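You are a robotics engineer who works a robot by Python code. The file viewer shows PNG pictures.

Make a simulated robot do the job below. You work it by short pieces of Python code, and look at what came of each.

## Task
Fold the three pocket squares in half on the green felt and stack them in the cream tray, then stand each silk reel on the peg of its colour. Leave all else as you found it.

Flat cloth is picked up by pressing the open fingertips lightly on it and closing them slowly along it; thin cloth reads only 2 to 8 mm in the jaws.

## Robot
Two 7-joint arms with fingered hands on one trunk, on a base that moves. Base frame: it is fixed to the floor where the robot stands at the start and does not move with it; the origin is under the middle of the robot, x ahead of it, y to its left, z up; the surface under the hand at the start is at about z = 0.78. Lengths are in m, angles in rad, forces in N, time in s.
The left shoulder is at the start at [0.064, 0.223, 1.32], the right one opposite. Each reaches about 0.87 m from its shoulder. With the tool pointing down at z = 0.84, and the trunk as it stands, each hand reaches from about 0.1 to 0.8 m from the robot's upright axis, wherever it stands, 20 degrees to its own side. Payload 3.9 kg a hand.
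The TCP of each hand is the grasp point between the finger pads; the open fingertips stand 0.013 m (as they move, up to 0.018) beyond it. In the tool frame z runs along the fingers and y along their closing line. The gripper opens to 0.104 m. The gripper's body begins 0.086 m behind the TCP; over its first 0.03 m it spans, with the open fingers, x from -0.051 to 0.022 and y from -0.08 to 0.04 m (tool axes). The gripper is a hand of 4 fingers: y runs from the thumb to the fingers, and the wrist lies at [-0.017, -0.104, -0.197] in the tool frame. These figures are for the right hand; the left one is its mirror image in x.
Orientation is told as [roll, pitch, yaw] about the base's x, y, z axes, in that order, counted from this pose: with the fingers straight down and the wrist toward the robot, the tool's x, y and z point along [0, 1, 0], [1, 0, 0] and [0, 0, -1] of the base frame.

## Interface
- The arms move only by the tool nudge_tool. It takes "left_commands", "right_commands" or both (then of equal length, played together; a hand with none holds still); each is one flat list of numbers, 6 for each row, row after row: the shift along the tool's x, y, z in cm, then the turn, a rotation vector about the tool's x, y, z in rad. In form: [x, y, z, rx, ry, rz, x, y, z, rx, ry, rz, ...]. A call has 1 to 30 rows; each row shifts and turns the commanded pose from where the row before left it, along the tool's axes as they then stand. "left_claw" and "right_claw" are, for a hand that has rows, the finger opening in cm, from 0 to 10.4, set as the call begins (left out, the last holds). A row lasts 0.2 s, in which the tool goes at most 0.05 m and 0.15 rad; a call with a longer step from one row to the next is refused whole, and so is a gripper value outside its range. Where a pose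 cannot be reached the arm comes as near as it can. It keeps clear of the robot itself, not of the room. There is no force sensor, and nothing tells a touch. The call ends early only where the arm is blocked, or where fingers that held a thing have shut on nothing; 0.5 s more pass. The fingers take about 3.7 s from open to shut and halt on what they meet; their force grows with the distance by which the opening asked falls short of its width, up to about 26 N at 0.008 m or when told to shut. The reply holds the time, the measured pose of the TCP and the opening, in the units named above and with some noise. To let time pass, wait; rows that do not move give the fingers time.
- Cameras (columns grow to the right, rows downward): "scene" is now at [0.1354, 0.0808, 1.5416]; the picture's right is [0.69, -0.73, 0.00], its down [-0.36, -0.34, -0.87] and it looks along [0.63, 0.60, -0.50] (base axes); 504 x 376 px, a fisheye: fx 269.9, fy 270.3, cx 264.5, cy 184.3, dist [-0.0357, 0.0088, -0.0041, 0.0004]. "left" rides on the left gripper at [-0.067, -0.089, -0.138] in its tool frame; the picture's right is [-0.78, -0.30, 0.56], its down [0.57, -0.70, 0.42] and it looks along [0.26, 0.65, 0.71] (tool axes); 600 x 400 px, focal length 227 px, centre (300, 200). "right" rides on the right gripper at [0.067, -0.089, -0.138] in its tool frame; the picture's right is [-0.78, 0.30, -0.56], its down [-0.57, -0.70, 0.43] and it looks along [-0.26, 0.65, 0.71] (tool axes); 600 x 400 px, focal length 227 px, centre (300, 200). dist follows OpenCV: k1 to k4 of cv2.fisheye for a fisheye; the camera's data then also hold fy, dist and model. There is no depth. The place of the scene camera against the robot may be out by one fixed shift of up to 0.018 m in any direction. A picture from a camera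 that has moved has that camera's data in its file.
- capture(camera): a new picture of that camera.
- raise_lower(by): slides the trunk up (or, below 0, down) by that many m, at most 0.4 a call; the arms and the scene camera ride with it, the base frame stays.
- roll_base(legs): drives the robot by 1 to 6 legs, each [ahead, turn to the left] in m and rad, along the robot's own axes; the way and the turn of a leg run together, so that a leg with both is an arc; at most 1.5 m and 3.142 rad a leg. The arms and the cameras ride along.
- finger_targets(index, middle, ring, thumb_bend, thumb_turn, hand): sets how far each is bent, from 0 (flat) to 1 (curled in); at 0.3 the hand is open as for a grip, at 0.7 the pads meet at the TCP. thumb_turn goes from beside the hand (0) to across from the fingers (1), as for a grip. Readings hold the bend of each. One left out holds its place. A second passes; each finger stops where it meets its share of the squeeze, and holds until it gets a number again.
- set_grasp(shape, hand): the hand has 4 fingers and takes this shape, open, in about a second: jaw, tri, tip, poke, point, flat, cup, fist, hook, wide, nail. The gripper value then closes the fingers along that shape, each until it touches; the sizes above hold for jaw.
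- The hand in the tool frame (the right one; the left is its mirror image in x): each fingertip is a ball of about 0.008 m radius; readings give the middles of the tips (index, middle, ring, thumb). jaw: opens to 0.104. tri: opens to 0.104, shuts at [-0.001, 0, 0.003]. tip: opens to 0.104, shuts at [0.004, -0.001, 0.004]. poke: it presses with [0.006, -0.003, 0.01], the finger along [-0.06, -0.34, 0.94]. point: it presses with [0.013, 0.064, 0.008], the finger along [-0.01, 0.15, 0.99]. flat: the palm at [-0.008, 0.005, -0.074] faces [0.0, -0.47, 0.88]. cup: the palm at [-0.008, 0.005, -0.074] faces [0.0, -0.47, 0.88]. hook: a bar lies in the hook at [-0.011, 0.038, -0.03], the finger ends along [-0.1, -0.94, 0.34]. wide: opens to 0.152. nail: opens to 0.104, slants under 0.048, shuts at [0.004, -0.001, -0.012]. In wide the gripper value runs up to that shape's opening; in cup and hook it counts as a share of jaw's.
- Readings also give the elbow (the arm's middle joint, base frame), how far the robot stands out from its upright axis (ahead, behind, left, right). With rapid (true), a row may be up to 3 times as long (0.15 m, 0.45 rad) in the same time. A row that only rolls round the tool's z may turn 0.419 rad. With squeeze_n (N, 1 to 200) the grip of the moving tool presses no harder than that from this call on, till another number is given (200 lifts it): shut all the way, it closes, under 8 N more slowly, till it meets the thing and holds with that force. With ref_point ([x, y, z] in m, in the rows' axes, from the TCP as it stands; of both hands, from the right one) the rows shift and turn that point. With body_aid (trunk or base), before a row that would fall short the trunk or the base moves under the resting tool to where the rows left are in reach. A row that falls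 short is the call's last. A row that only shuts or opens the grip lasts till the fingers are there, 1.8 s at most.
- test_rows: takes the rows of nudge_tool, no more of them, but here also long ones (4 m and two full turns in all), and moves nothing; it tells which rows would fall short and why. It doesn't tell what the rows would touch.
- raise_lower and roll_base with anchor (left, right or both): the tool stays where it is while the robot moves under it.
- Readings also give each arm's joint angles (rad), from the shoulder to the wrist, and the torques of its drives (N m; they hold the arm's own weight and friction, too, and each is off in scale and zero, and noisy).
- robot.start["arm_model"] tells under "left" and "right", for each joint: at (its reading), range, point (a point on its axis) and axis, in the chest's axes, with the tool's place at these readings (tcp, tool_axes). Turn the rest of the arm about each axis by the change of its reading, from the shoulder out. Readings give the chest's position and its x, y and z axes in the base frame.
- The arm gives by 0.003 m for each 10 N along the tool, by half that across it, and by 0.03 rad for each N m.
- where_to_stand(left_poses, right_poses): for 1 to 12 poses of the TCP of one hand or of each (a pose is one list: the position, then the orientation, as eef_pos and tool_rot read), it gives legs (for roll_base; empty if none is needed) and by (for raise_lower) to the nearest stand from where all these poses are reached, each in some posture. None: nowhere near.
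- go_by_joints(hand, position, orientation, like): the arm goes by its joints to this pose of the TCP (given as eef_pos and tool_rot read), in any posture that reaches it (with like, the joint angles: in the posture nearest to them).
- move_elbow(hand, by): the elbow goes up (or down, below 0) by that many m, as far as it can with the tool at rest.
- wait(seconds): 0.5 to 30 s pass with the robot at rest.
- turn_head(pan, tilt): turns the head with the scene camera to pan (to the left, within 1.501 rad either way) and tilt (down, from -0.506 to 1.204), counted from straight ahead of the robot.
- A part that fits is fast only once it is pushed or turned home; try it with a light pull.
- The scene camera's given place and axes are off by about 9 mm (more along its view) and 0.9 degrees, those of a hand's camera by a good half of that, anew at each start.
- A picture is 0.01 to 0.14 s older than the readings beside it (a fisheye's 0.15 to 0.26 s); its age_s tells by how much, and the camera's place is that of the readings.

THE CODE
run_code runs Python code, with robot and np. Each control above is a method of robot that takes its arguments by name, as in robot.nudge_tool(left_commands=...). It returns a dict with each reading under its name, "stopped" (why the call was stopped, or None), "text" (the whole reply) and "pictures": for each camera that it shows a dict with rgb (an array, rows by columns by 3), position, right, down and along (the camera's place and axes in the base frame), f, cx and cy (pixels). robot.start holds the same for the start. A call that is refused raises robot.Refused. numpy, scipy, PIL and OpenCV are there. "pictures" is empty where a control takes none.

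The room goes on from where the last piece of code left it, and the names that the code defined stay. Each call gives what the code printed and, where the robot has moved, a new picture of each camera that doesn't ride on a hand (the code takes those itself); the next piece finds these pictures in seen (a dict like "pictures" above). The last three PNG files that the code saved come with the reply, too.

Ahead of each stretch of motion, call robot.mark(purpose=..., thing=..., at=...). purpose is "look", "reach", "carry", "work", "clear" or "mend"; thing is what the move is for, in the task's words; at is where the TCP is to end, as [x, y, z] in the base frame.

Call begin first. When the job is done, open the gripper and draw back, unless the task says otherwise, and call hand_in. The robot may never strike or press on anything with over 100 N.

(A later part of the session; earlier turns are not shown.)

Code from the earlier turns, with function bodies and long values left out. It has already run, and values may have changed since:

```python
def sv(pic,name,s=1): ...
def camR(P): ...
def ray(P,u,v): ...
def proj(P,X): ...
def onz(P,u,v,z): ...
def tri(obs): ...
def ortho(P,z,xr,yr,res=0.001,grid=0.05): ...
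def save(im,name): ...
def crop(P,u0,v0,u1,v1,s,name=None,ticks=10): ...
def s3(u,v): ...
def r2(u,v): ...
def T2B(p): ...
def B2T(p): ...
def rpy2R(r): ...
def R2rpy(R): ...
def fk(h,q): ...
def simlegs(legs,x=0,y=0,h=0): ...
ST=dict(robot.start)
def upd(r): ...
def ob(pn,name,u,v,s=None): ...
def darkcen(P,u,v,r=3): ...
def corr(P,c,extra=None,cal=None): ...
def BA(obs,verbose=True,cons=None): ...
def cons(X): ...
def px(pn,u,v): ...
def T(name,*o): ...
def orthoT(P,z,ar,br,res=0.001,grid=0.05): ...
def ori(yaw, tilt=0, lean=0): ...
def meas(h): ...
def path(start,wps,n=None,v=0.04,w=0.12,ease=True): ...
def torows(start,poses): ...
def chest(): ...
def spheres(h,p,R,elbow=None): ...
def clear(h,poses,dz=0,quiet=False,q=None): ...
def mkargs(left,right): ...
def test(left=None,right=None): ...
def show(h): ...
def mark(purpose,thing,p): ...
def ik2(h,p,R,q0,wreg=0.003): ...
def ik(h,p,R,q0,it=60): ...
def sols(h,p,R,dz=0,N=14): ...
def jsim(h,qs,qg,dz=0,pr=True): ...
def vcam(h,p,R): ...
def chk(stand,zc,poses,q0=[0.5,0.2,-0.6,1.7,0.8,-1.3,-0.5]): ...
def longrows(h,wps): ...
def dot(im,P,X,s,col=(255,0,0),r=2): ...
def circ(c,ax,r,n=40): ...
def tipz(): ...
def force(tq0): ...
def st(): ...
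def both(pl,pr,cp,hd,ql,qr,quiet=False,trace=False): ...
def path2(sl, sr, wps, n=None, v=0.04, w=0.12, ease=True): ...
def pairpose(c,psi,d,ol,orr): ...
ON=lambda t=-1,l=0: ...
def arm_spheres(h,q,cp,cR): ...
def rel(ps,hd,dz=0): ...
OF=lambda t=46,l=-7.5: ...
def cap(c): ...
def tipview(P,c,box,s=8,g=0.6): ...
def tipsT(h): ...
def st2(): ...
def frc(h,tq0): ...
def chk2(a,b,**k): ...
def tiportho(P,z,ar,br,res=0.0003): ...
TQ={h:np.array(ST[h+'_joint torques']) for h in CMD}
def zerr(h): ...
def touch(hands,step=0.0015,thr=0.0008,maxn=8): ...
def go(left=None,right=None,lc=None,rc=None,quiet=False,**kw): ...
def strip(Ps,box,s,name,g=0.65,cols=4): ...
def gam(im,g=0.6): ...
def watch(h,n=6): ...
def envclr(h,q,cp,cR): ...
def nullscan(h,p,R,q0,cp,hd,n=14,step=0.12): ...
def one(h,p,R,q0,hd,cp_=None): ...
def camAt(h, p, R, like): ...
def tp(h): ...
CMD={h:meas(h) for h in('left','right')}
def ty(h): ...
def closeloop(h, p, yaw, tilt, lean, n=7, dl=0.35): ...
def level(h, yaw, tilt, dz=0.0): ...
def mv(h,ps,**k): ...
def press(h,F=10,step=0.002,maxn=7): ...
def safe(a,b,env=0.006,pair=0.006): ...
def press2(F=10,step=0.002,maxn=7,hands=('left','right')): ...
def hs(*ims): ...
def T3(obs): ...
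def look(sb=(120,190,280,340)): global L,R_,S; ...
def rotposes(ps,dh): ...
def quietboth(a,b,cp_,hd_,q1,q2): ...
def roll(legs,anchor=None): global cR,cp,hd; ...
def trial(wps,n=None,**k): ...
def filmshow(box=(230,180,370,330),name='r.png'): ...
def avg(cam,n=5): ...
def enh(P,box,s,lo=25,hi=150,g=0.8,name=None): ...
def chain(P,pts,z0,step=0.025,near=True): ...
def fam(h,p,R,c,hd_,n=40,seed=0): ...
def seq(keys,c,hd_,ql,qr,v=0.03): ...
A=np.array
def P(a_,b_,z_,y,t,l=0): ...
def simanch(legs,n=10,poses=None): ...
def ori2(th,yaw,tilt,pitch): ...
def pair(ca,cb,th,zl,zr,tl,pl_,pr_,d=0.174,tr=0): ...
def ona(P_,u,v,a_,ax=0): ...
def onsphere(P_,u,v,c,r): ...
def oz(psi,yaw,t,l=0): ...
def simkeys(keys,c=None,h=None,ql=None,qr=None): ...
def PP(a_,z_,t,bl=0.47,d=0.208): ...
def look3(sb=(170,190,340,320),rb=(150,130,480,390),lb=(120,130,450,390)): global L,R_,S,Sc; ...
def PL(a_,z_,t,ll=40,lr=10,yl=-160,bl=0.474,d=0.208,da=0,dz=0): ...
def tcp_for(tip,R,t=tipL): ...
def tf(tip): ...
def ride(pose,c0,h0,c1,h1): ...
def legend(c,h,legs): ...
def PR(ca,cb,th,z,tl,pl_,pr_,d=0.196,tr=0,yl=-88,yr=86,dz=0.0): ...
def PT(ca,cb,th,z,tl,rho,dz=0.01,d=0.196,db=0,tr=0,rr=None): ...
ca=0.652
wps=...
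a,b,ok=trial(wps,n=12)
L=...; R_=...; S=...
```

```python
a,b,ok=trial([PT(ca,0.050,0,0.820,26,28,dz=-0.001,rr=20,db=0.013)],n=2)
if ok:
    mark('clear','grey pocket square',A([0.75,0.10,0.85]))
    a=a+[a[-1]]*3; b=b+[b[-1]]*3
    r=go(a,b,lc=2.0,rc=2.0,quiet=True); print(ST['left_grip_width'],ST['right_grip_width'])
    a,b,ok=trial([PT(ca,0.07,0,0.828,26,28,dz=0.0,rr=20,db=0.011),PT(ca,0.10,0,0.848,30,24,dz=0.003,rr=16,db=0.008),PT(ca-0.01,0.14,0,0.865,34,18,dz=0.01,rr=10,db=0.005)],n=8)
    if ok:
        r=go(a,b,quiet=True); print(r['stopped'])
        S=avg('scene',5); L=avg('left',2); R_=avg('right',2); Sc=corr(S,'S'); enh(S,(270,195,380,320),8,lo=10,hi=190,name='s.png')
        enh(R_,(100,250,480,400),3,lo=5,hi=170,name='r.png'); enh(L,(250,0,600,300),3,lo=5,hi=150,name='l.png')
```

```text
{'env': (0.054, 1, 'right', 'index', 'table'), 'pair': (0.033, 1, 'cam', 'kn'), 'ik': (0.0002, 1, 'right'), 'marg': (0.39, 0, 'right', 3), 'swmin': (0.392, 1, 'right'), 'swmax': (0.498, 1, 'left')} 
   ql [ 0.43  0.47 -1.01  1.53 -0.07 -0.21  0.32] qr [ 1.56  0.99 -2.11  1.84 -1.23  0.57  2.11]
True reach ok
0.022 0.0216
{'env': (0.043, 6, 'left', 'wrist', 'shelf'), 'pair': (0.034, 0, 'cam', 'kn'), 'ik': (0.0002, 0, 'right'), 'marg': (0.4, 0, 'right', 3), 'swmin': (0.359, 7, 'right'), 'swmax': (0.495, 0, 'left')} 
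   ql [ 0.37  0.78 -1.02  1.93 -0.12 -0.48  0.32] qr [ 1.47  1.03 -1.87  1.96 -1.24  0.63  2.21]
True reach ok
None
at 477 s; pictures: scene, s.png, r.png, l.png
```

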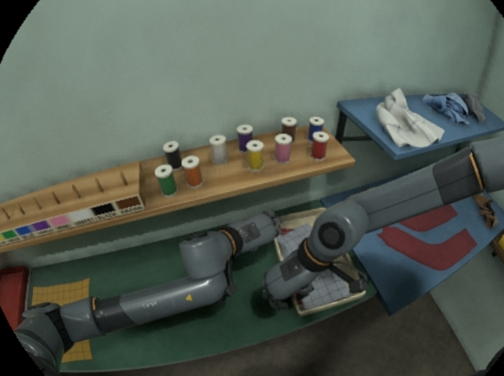

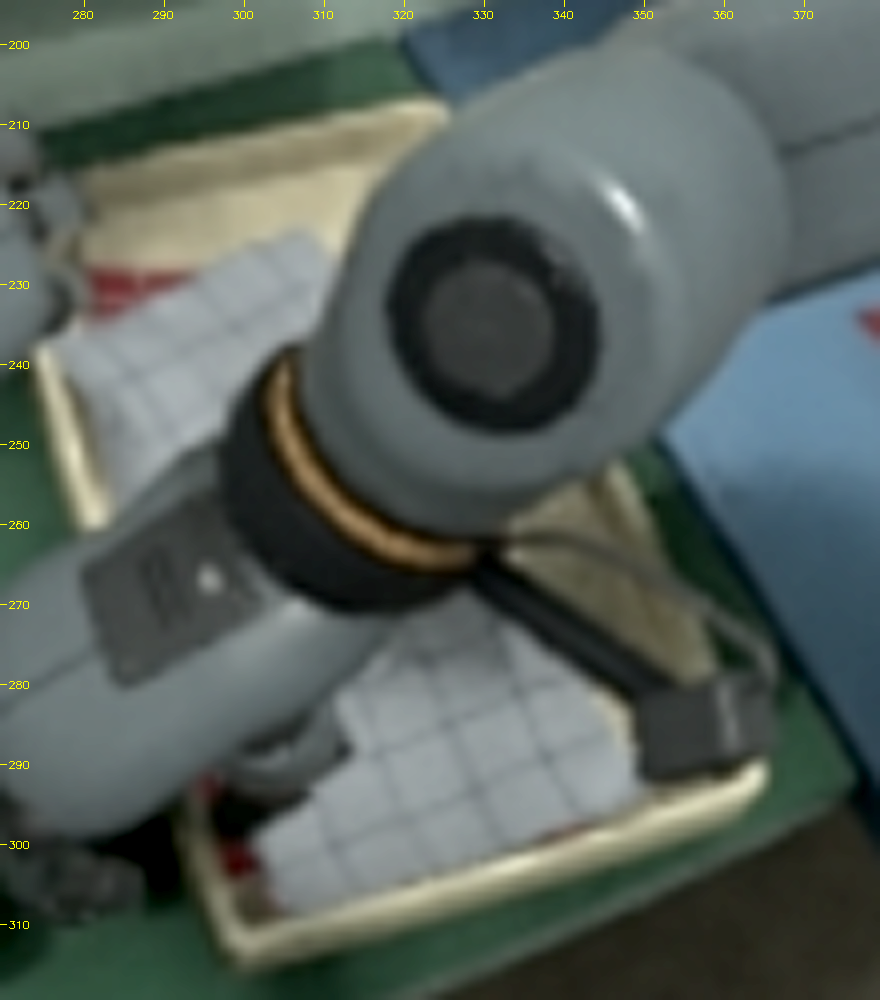

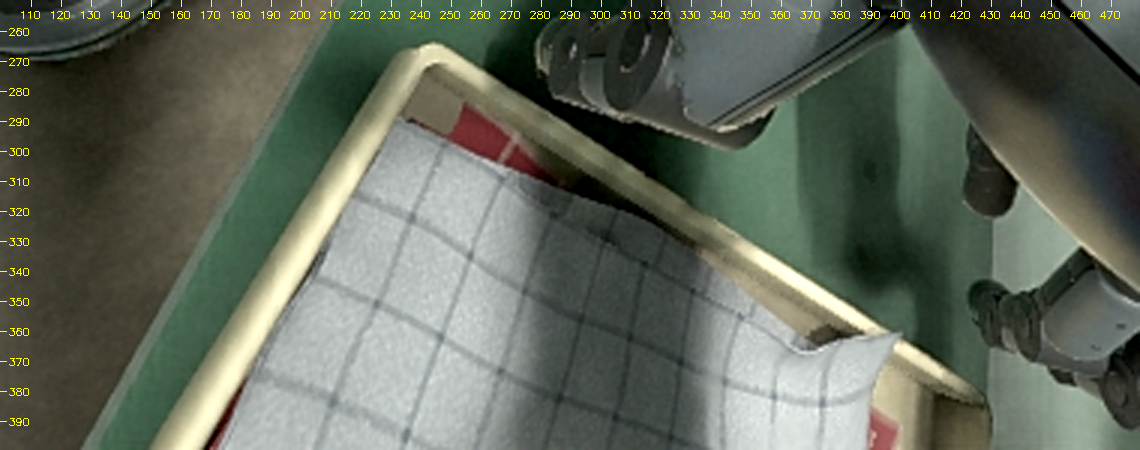

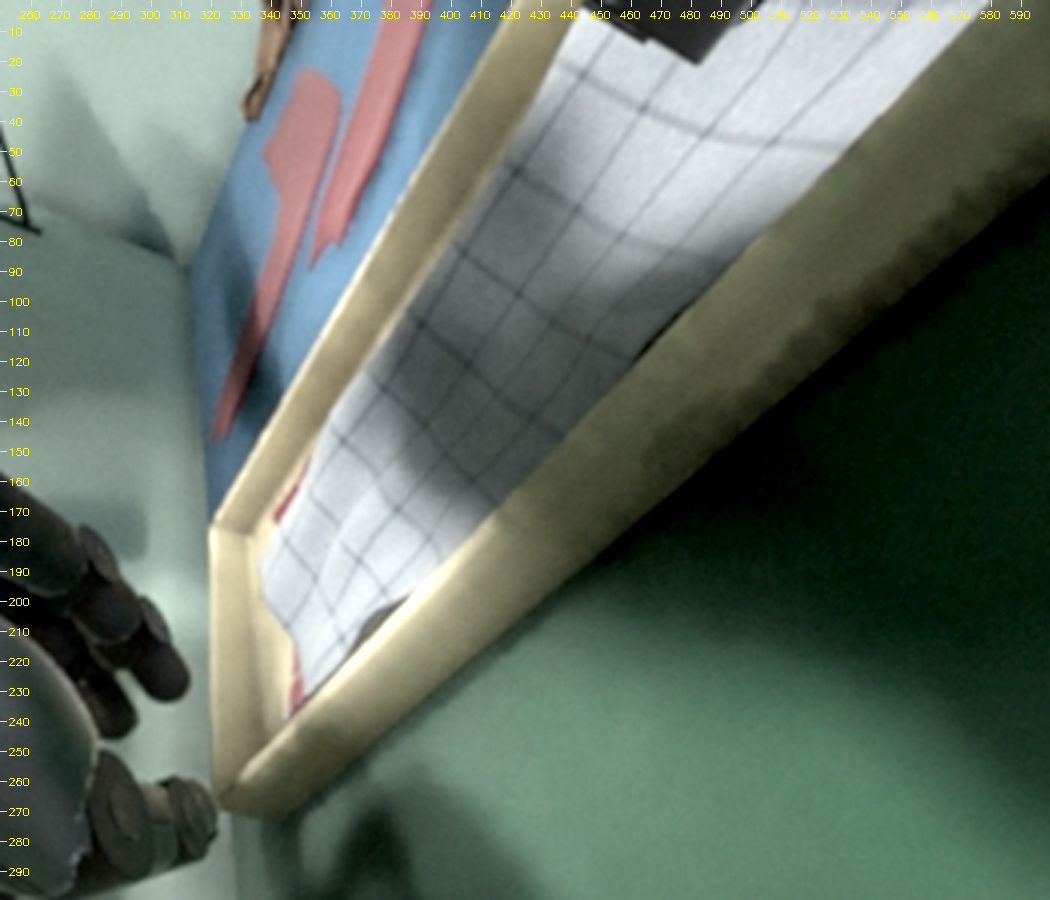

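```python
for nm,old,new in (('NL',(310,312),(300,315.5)),('NR',(370.5,284.5),(366,291.5)),('FR',(323,202.5),(325,207))):
    p0=ona(Sc,*old,0.801,2); p1=ona(Sc,*new,0.801,2); print(nm,p0.round(3),p1.round(3),(p1-p0).round(3))
print('R: NL outer',ona(R_,243,263,0.801,2).round(3),'FL',ona(R_,430,385,0.801,2).round(3),'table edge',ona(R_,170,320,0.778,2).round(3))
print('grey near corner',ona(R_,231,290,0.793,2).round(3),'far corner',ona(R_,400,360,0.803,2).round(3))
S0=robot.start['pictures']['scene']; S0c=corr(S0,'S'); sv(S0,'s.png',2); print(B2T(S0['position']))
```

```text
NL [0.529 0.096 0.801] [0.529 0.121 0.801] [0.001 0.025 0.   ]
NR [ 0.532 -0.081  0.801] [ 0.52  -0.059  0.801] [-0.012  0.022 -0.   ]
FR [ 0.836 -0.091  0.801] [ 0.817 -0.088  0.801] [-0.019  0.003  0.   ]
R: NL outer [0.526 0.127 0.801] FL [0.825 0.095 0.801] table edge [0.495 0.061 0.778]
grey near corner [0.529 0.101 0.793] far corner [0.76  0.107 0.803]
[0.1514 0.044  1.5416]
at 477 s; pictures: s.png
```

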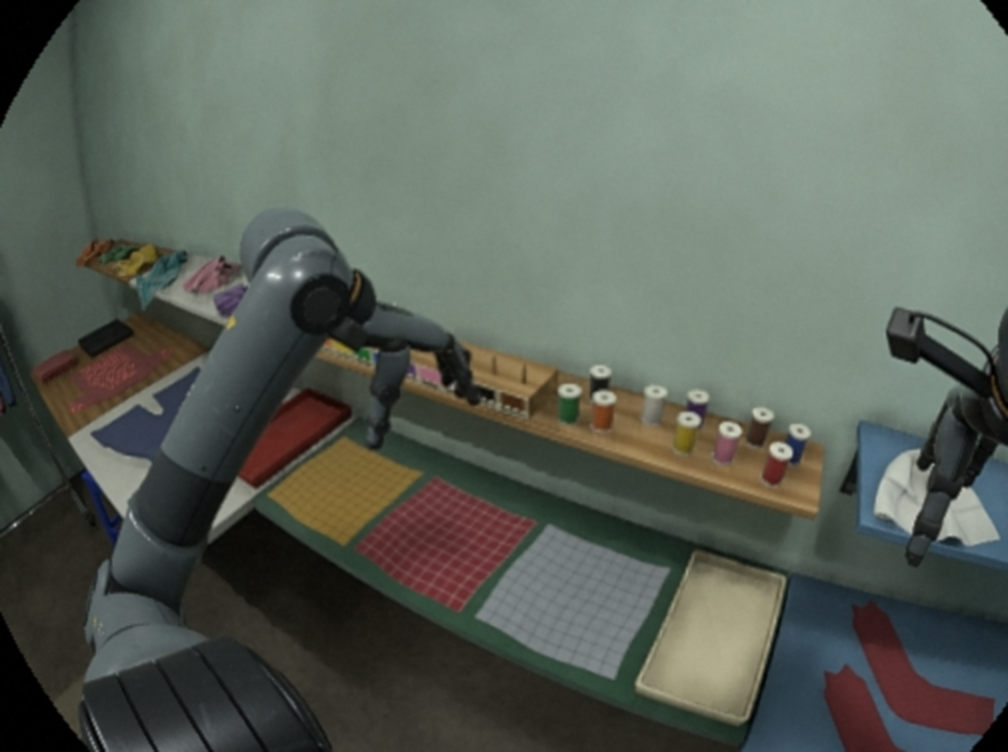

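```python
mark('reach','yellow pocket square',A([0.635,0.69,0.80]))
roll([[-0.218,0.325]])
S=avg('scene',6); Sc=corr(S,'S'); enh(S,(70,170,200,280),8,lo=20,hi=190,name='s.png'); enh(S,(320,165,430,265),8,lo=20,hi=190,name='r.png')
```

```text
chest [0.0035 0.3453 1.2189] hd -0.7 {'left': array([0.5522, 0.3591, 0.8664]), 'right': array([0.3649, 0.2997, 0.8762])}
at 479 s; pictures: scene, s.png, r.png
```

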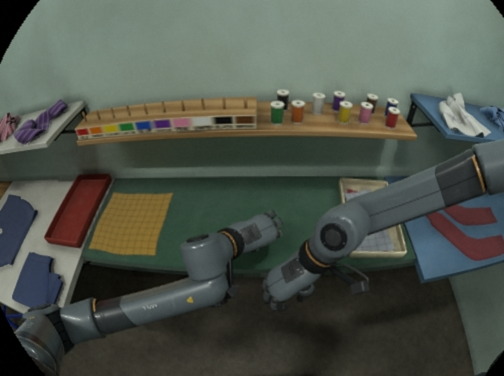

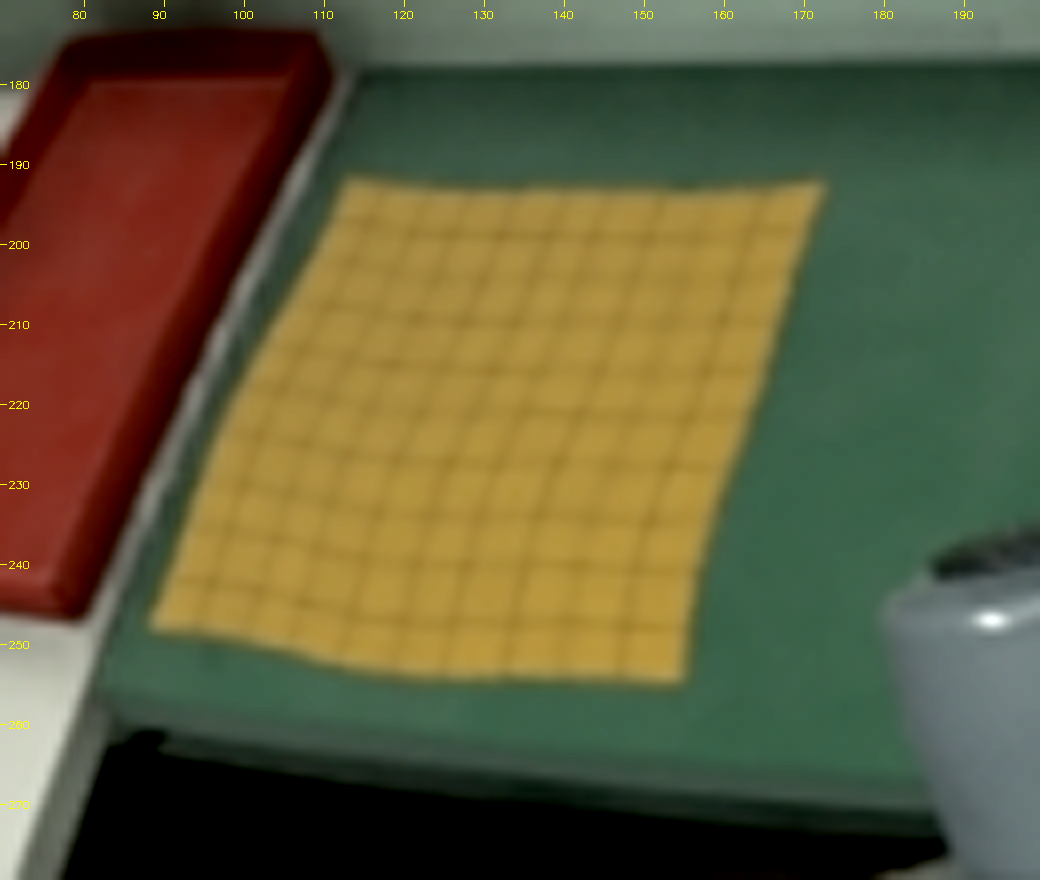

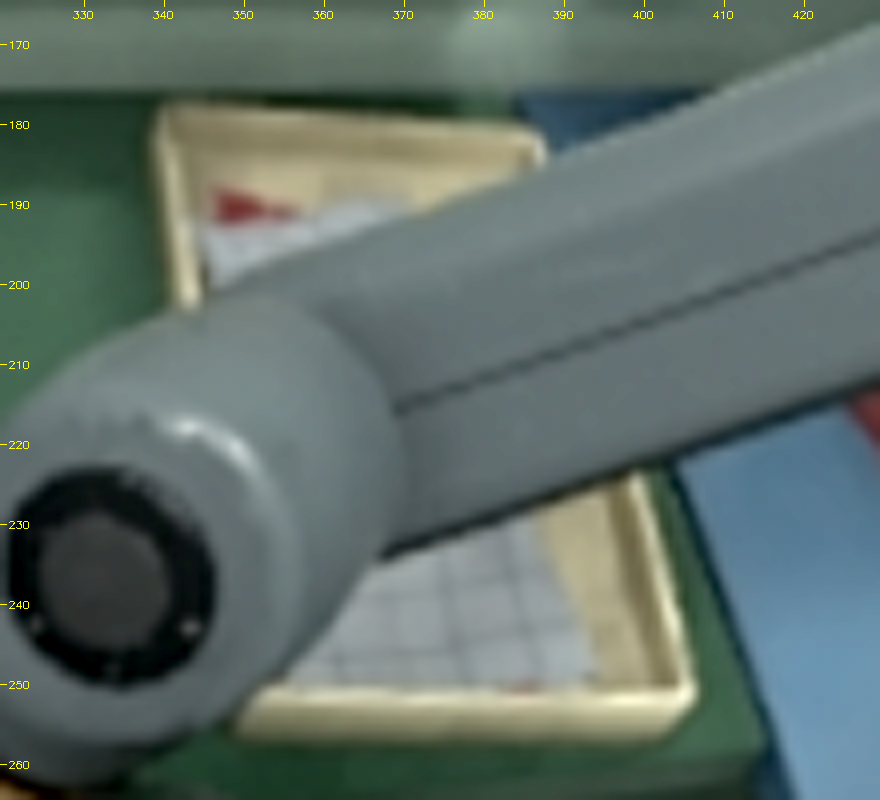

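```python
for nm,uv in (('NR',(155,254.5)),('NL',(88.5,248)),('FR',(172.5,192)),('FL',(112.5,191.5)),('Rmid',(162,222)),('edge',(155,264)),('edge',(90,258.5))): print(nm,ona(Sc,*uv,0.78,2).round(3))
R0=ori(0,1.2,0)
wps=[(P(0.585,0.46,0.875,-55,25,8),P(0.385,0.23,0.875,112,8,4)),(P(0.62,0.62,0.865,-15,8,0),P(0.40,0.14,0.86,150,30,0)),(P(0.636,0.692,0.835,0,1.2,0),P(0.41,0.10,0.85,170,45,0)),((A([0.637,0.695,0.803]),R0),P(0.41,0.10,0.85,172,47,0))]
ql,qr=simkeys([(CMD['left'],CMD['right'])]+wps+[((A([0.58,0.275,0.79]),R0),wps[-1][1])])
a,b,ok=trial(wps); print(len(a))
```

```text
NR [0.533 0.668 0.78 ]
NL [0.53  0.917 0.78 ]
FR [0.787 0.671 0.78 ]
FL [0.786 0.924 0.78 ]
Rmid [0.654 0.675 0.78 ]
edge [0.502 0.661 0.78 ]
edge [0.492 0.894 0.78 ]
[0.585 0.46  0.875] [0.385 0.23  0.875] (0.109, 0, 'left', 'thumbbase', 'table') 0.038 0.0001 (0.5, 0, 'right', 3) 0.353 0.431 
     [ 0.54  1.13 -1.08  1.94  0.41 -0.26  0.37] [ 1.34  1.29 -1.83  1.99 -1.09  0.66  1.7 ]
[0.62  0.62  0.865] [0.4  0.14 0.86] (0.105, 10, 'left', 'palm2', 'shelf') 0.201 0.0 (0.46, 9, 'right', 4) 0.335 0.458 
     [ 0.45  1.2  -0.85  1.85  0.58 -0.65  0.77] [ 1.29  1.47 -1.81  2.05 -1.37  0.78  1.07]
[0.636 0.692 0.835] [0.41 0.1  0.85] (0.082, 7, 'left', 'index', 'table') 0.385 0.0 (0.36, 6, 'right', 4) 0.307 0.502 
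     [ 0.49  1.15 -0.85  1.65  0.69 -0.73  0.83] [ 1.28  1.52 -1.82  2.16 -1.85  0.79  1.1 ]
[0.637 0.695 0.803] [0.41 0.1  0.85] (0.05, 2, 'left', 'index', 'table') 0.49 0.0 (0.33, 2, 'right', 4) 0.302 0.517 
     [ 0.47  1.09 -0.88  1.56  0.64 -0.68  0.83] [ 1.27  1.51 -1.81  2.18 -1.93  0.8   1.15]
[0.58  0.275 0.79 ] [0.41 0.1  0.85] (0.037, 17, 'left', 'index', 'table') 0.105 0.0 (0.33, 0, 'right', 4) 0.302 0.528 
     [ 0.7   0.24 -1.16  1.4   0.08 -1.25  1.34] [ 1.26  1.52 -1.8   2.18 -1.93  0.8   1.15]
{'env': (0.05, 15, 'left', 'index', 'table'), 'pair': (0.059, 0, 'cam', 'kn'), 'ik': (0.0001, 1, 'right'), 'marg': (0.33, 15, 'right', 4), 'swmin': (0.302, 15, 'right'), 'swmax': (0.517, 15, 'left')} 
   ql [ 0.48  1.1  -0.89  1.57  0.64 -0.67  0.83] qr [ 1.28  1.51 -1.82  2.18 -1.93  0.79  1.15]
True reach ok
16
at 479 s; pictures: scene
```

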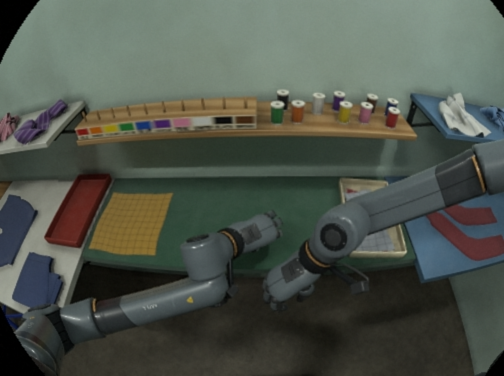

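```python
wps=[(P(0.585,0.46,0.875,-55,25,8),P(0.39,0.23,0.875,110,6,4)),(P(0.62,0.62,0.865,-15,8,0),P(0.415,0.15,0.86,145,18,0)),(P(0.636,0.695,0.835,0,1.2,0),P(0.43,0.115,0.85,162,28,0)),((A([0.637,0.698,0.801]),R0),P(0.43,0.11,0.85,165,30,0))]
a,b,ok=trial(wps,n=20)
if ok:
    mark('reach','yellow pocket square',A([0.637,0.698,0.79]))
    r=go(a,b,lc=10.4,rc=5.6); print(r['stopped'],tipsT('left'),ST['left_joint angles'])
    TQ['left']=A(ST['left_joint torques'])
    L=avg('left',2); sv(L,'l.png',2)
```

```text
{'env': (0.048, 19, 'left', 'index', 'table'), 'pair': (0.053, 0, 'cam', 'kn'), 'ik': (0.0001, 1, 'right'), 'marg': (0.5, 0, 'right', 3), 'swmin': (0.357, 0, 'right'), 'swmax': (0.519, 19, 'left')} 
   ql [ 0.48  1.1  -0.89  1.56  0.65 -0.67  0.83] qr [ 1.32  1.39 -1.81  1.92 -1.4   0.93  0.86]
True reach ok
left t 483.4 pos [0.6384 0.6972 0.8004] err [ 0.0014 -0.0008 -0.0006] rot [ 0.002  0.003 -0.001] w 0.0964 tq [12.7, 8.12, 7.25, 1.97, -1.23, 0.6, 0.16]
right t 483.4 pos [0.4306 0.1102 0.8492] err [ 0.0006  0.0002 -0.0008] rot [ 0.    -0.004  0.002] w 0.0552 tq [13.35, 3.57, 6.69, -0.8, 1.0, 0.19, -0.1]
None [[0.6979 0.6856 0.7983]
 [0.6983 0.7082 0.7977]
 [0.6992 0.7318 0.8019]
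 [0.5776 0.6968 0.798 ]] [0.482, 1.094, -0.89, 1.553, 0.646, -0.672, 0.827]
at 483 s; pictures: scene, l.png
```

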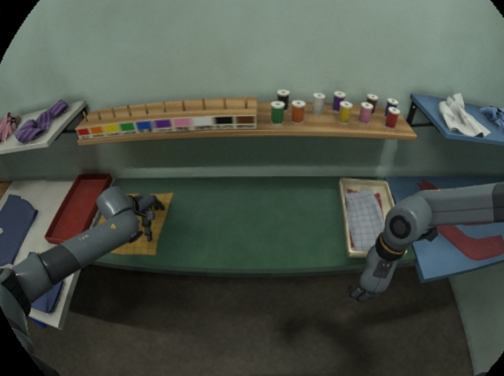

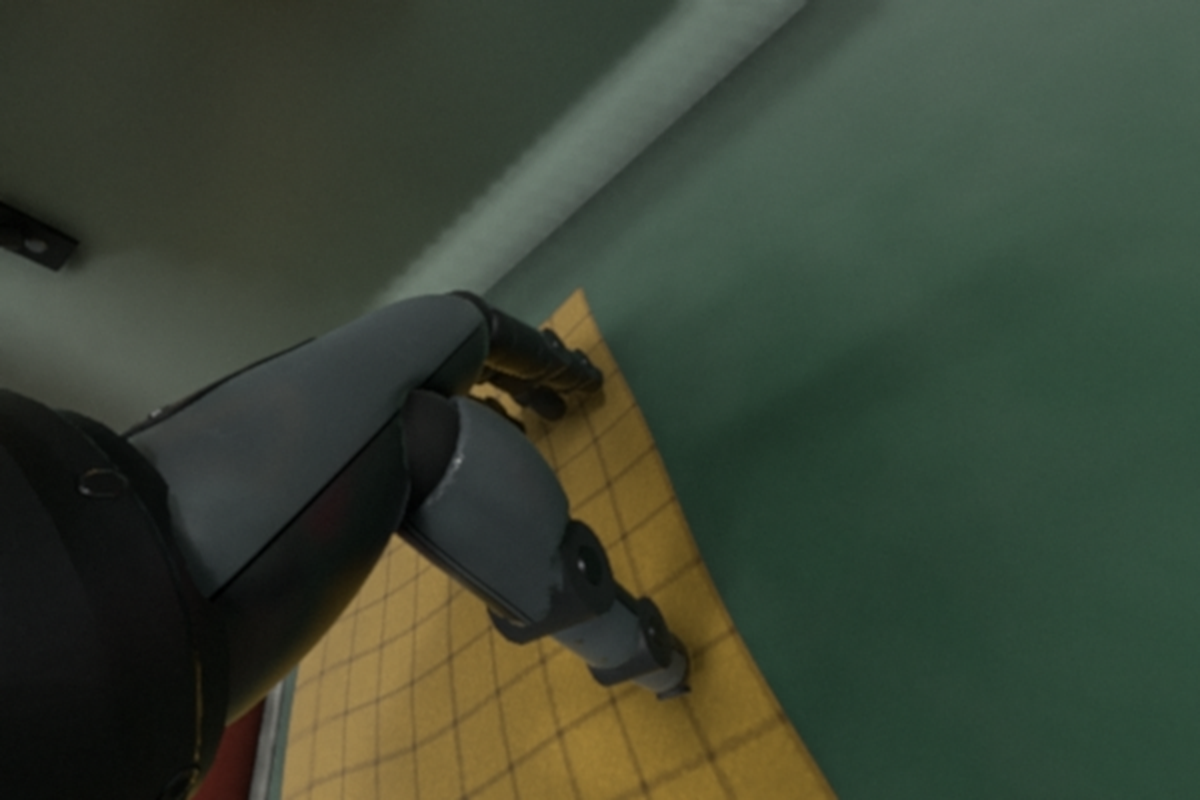

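```python
mark('work','slide the yellow pocket square to the free felt',A([0.58,0.28,0.787]))
p0=CMD['left'][0]
r=mv('left',[(A([0.637,0.698,0.794]),R0),(A([0.637,0.698,0.789]),R0),(A([0.637,0.698,0.7865]),R0)]); print(meas('left')[0],tipsT('left')[:,2],frc('left',TQ['left']).round(1),ST['left_fingertips'])
L0=avg('left',2)
F=frc('left',TQ['left'])[2]
if 8<F<40:
    a=path(CMD['left'],[(A([0.629,0.64,0.7865]),R0)],n=5); r=mv('left',a); print(r['stopped'],meas('left')[0],frc('left',TQ['left']).round(1),ST['left_fingertips'])
L=avg('left',2); save(np.hstack([gam(crop(p,220,120,450,400,3,None),0.7) for p in (L0,L)]),'l.png')
S=avg('scene',4); Sc=corr(S,'S'); enh(S,(80,170,220,280),7,lo=20,hi=190,name='s.png')
```

```text
[0.6397 0.6977 0.7926] [0.7912 0.7906 0.7949 0.7897] [1.2 0.6 7.4] [[-0.0117, 0.0594, 0.0032], [0.011, 0.0594, 0.0039], [0.0345, 0.0608, -0.0002], [0.0006, -0.0609, 0.001]]
at 485 s; pictures: scene, l.png, s.png
```

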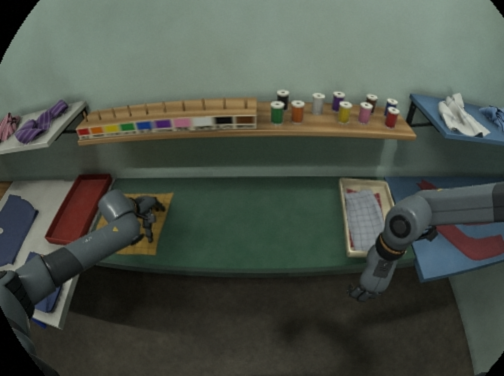

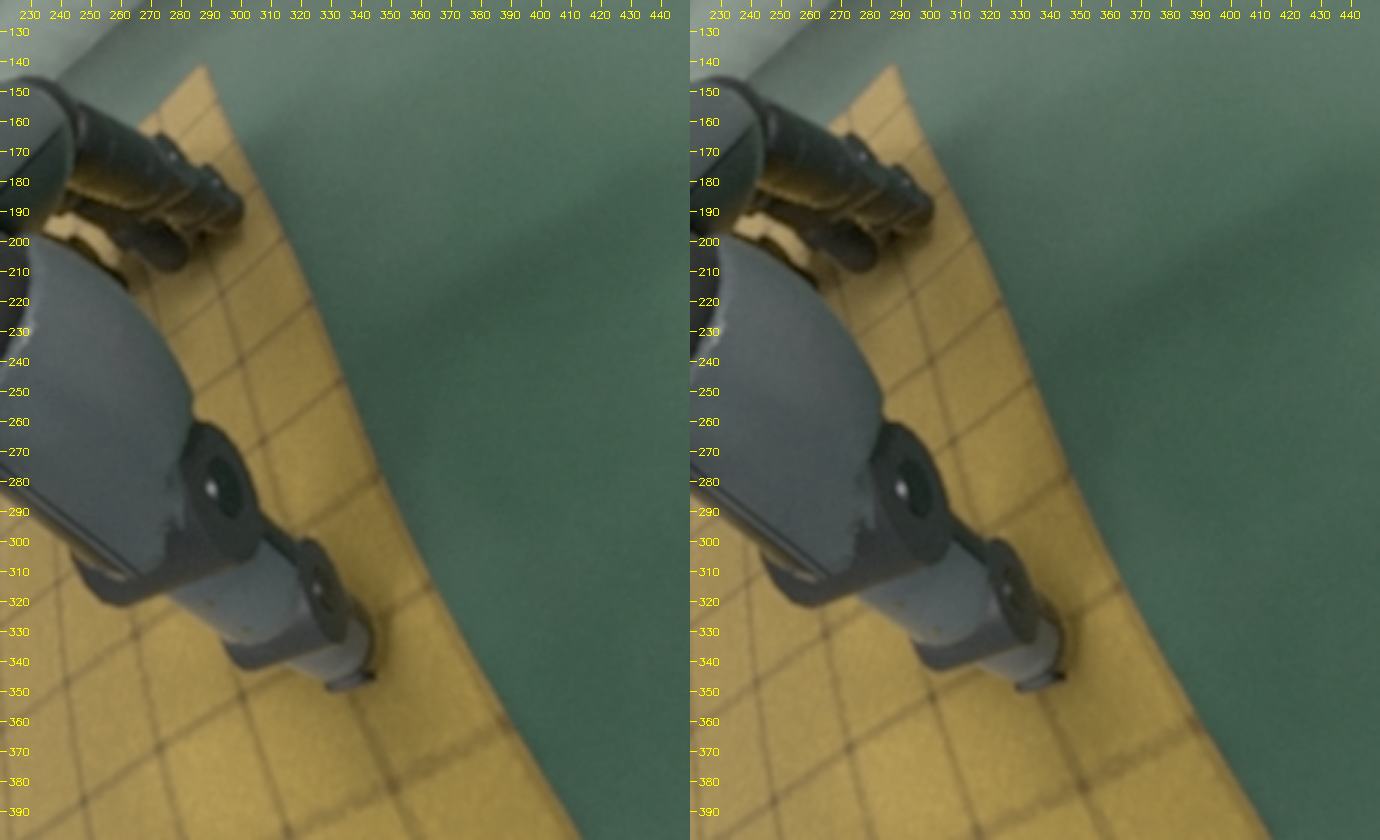

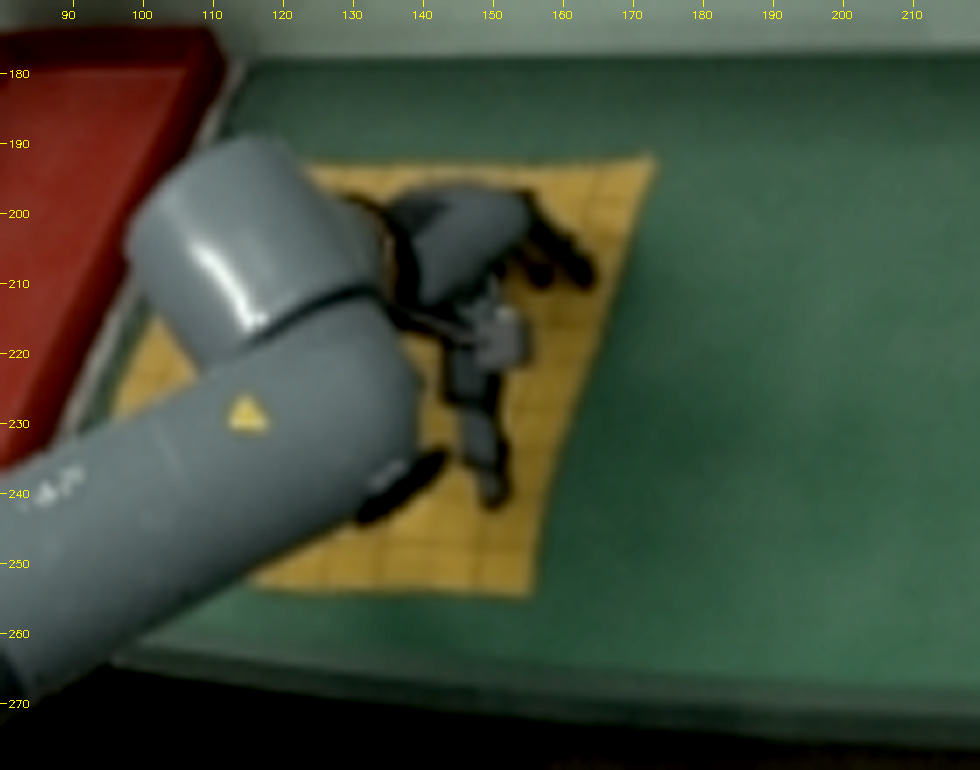

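```python
R0=ori(0,0.0,0)
r=mv('left',[(A([0.636,0.698,0.783]),ori(0,0.6,0)),(A([0.635,0.697,0.780]),R0)]); F=frc('left',TQ['left']); print(meas('left')[0],tipsT('left')[:,2],F.round(1))
if 10<F[2]<35:
    a=path(CMD['left'],[(A([0.627,0.635,0.780]),R0)],n=5); r=mv('left',a); print(r['stopped'],meas('left')[0],tipsT('left')[:,2],frc('left',TQ['left']).round(1),ST['left_fingertips'])
L=avg('left',2); save(np.hstack([gam(crop(p,220,120,450,400,3,None),0.7) for p in (L0,L)]),'l.png')
S=avg('scene',4); Sc=corr(S,'S'); enh(S,(80,170,220,280),7,lo=20,hi=190,name='s.png')
```

```text
[0.6384 0.6976 0.7922] [0.7904 0.7904 0.794  0.7902] [ 0.1  2.6 15.6]
None [0.6333 0.6417 0.7919] [0.7897 0.7899 0.7937 0.7893] [ 5.5 13.3 15.3] [[-0.0117, 0.0594, 0.0032], [0.0112, 0.0634, 0.0033], [0.0345, 0.0608, -0.0002], [-0.0004, -0.0571, 0.0015]]
at 490 s; pictures: scene, l.png, s.png
```

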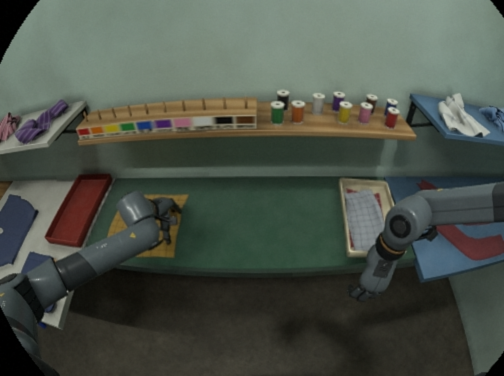

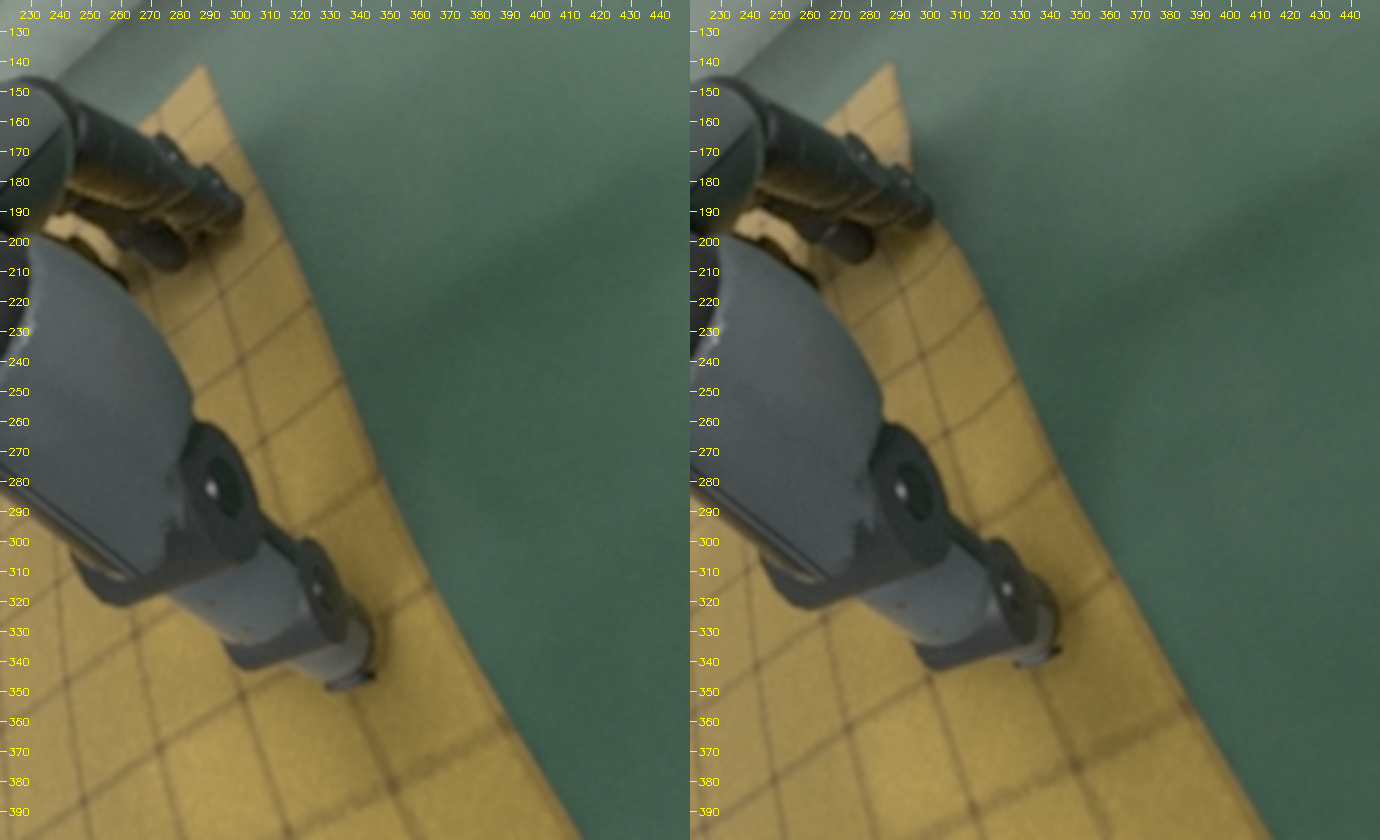

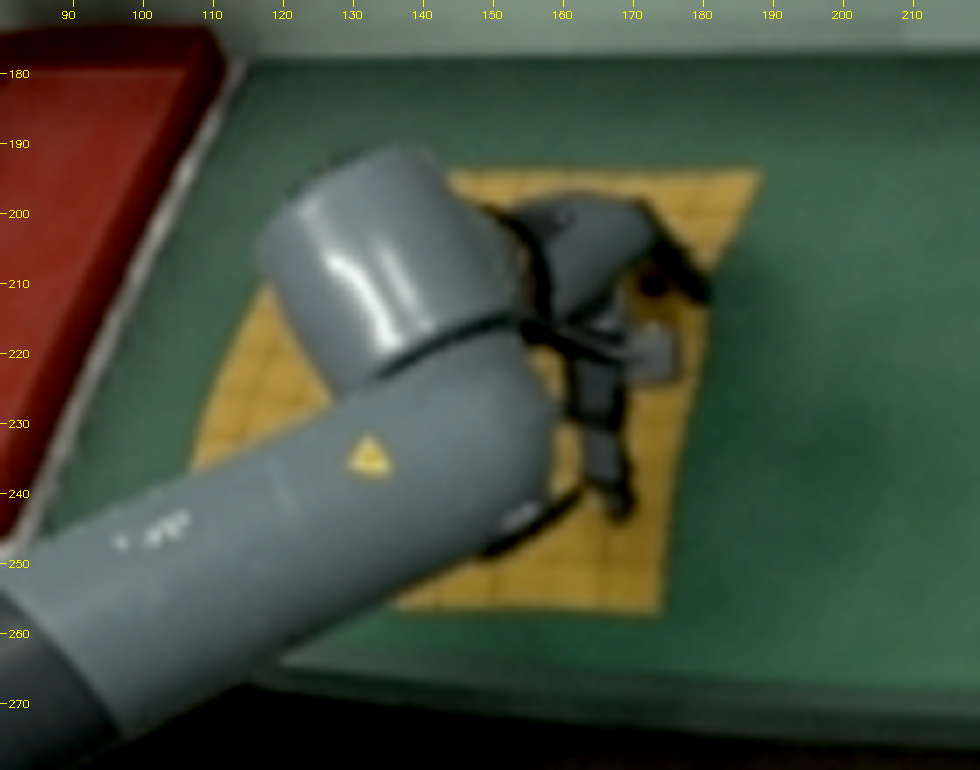

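```python
a=path(CMD['left'],[(A([0.612,0.52,0.780]),R0),(A([0.596,0.40,0.780]),R0)],n=12); r=mv('left',a); print(r['stopped'],meas('left')[0],tipsT('left')[:,2],frc('left',TQ['left']).round(1),ST['left_fingertips'])
L=avg('left',2); save(np.hstack([gam(crop(p,220,120,450,400,3,None),0.7) for p in (L0,L)]),'l.png')
S=avg('scene',4); Sc=corr(S,'S'); enh(S,(150,180,300,290),7,lo=20,hi=190,name='s.png'); R_=avg('right',2); sv(R_,'r.png',2)
```

```text
None [0.6011 0.4062 0.7906] [0.7884 0.7886 0.7924 0.788 ] [ 1.8 22.  20.1] [[-0.0117, 0.0594, 0.0032], [0.0106, 0.061, 0.0033], [0.0345, 0.0608, -0.0002], [-0.0004, -0.0571, 0.0015]]
at 496 s; pictures: scene, l.png, s.png, r.png
```

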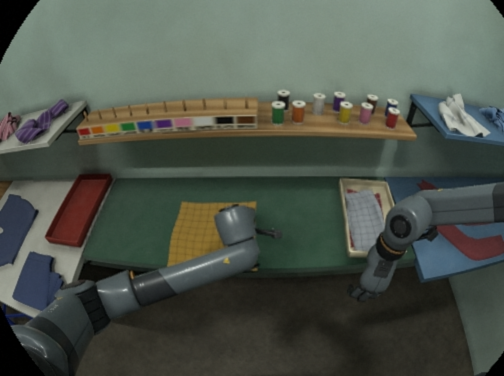

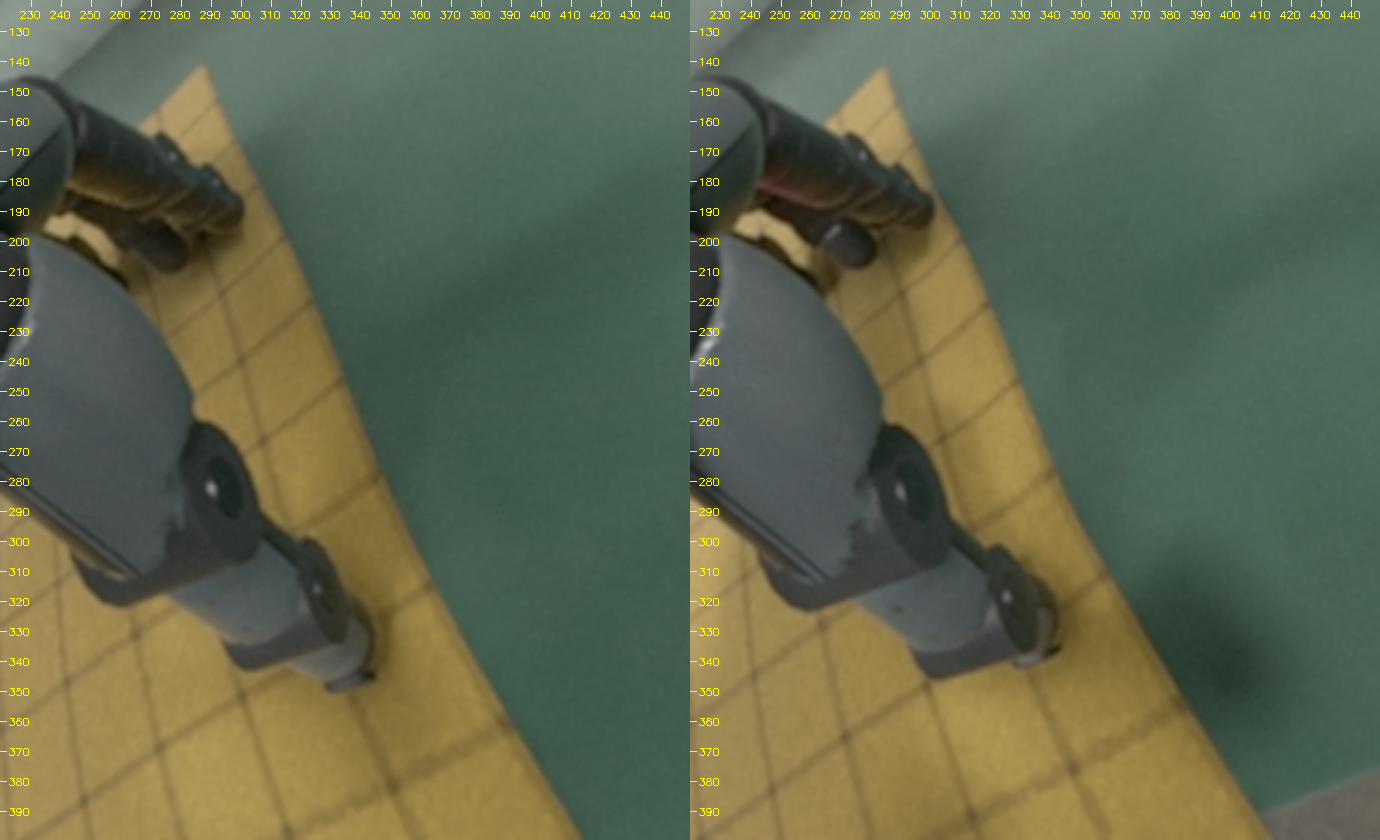

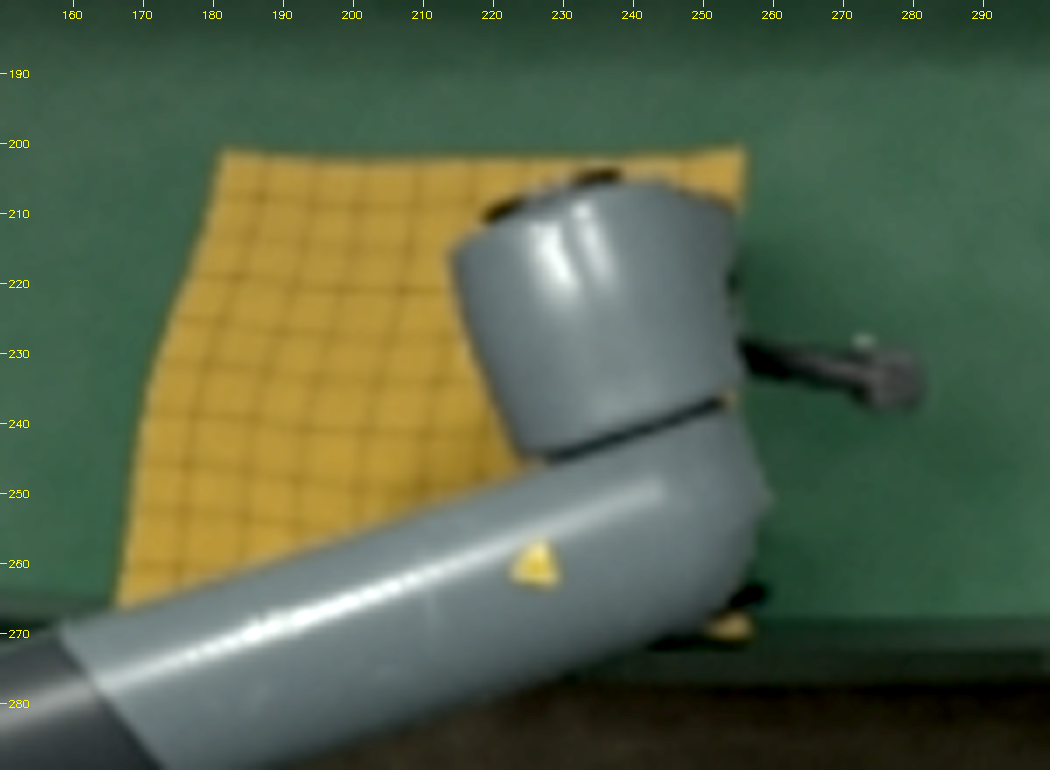

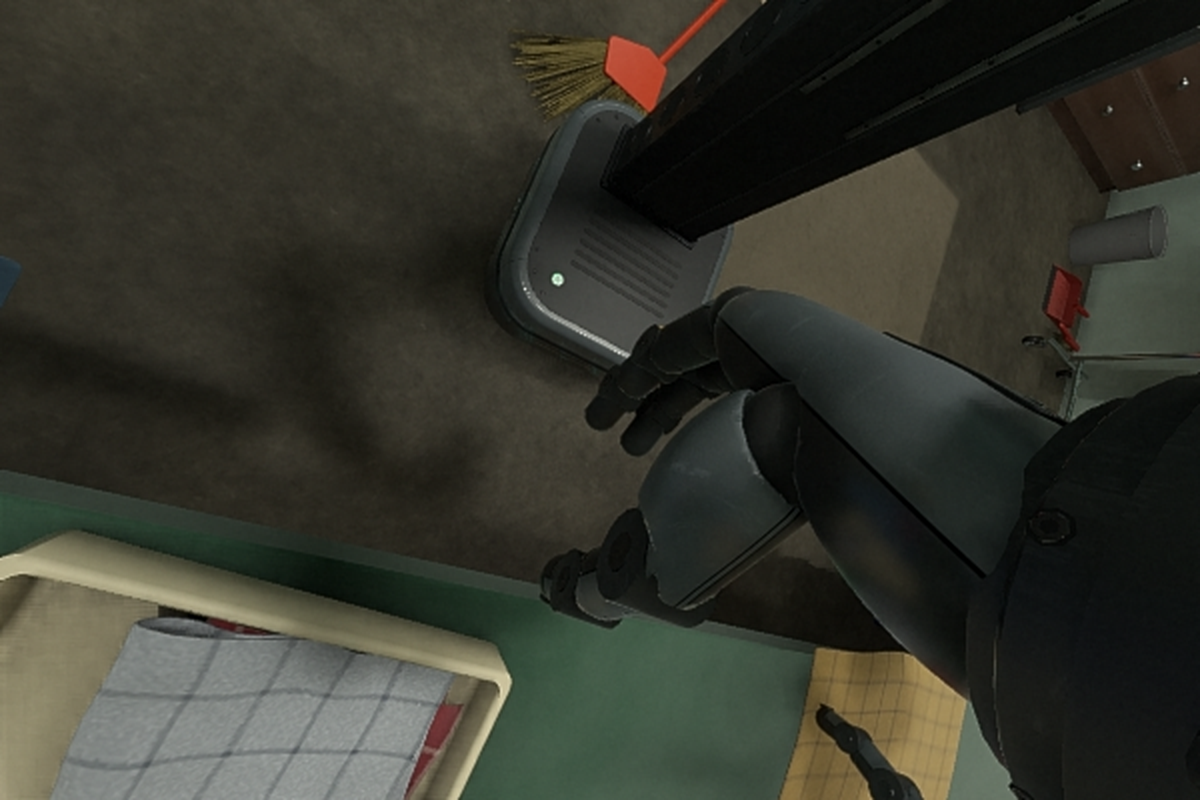

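```python
for nm,uv in (('NR',(257,271)),('FR',(256,200.5)),('FL',(181,200.7)),('edge',(275,267.3)),('edge',(155,264))): print(nm,ona(Sc,*uv,0.78,2).round(3))
print('R',ona(R_,407,324,0.78,2).round(3),ona(R_,380,318,0.778,2).round(3))
print('L edge',ona(L,420,387,0.778,2).round(3),'line1',ona(L,384,355,0.78,2).round(3))
```

```text
NR [0.495 0.375 0.78 ]
FR [0.75  0.382 0.78 ]
FL [0.746 0.632 0.78 ]
edge [0.506 0.327 0.78 ]
edge [0.501 0.662 0.78 ]
R [0.493 0.367 0.78 ] [0.493 0.31  0.778]
L edge [0.505 0.373 0.778] line1 [0.521 0.382 0.78 ]
at 496 s; pictures: none, as the robot has not moved
```

```python
a=path(CMD['left'],[(A([0.578,0.283,0.781]),R0)],n=7); r=mv('left',a); print(r['stopped'],meas('left')[0])
pm=meas('left')[0]
r=mv('left',[(A([pm[0]-0.001,pm[1]-0.002,0.789]),R0),(A([pm[0],pm[1],0.802]),R0),(A([pm[0]-0.003,pm[1]+0.008,0.825]),R0)])
pr0=CMD['right']
wps=[(P(0.53,0.38,0.85,0,22,0),P(0.43,0.14,0.84,170,38,0)),(P(0.45,0.47,0.82,0,58,0),P(0.435,0.22,0.80,177,56,0)),(P(0.44,0.488,0.777,0,79,0),P(0.447,0.275,0.775,179.5,66,0))]
a,b,ok=trial(wps,n=16)
if ok:
    mark('reach','near corners of the yellow pocket square',A([0.50,0.49,0.775]))
    r=go(a,b,lc=6.6,quiet=True); print(r['stopped'],ST['left_joint angles'],ST['right_joint angles'])
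    S=avg('scene',4); Sc=corr(S,'S'); enh(S,(190,195,320,295),8,lo=20,hi=190,name='s.png')
    L=avg('left',3); enh(L,(250,180,420,340),6,lo=10,hi=170,name='l.png'); R_=avg('right',3); enh(R_,(190,190,400,380),5,lo=10,hi=170,name='r.png')
```

```text
None [0.5826 0.2896 0.7909]
{'env': (0.075, 0, 'left', 'ring', 'table'), 'pair': (0.084, 0, 'cam', 'palm3'), 'ik': (0.0001, 0, 'right'), 'marg': (0.33, 15, 'right', 5), 'swmin': (0.339, 6, 'right'), 'swmax': (0.532, 15, 'left')} 
   ql [ 0.13  0.61 -1.29  1.17 -1.81 -1.62  2.6 ] qr [ 1.36  0.6  -1.93  1.9  -2.53  1.09  2.01]
True reach ok
None [0.183, 0.618, -1.372, 1.157, -1.744, -1.66, 2.604] [1.344, 0.607, -1.92, 1.899, -2.538, 1.098, 2.0]
at 505 s; pictures: scene, s.png, l.png, r.png
```

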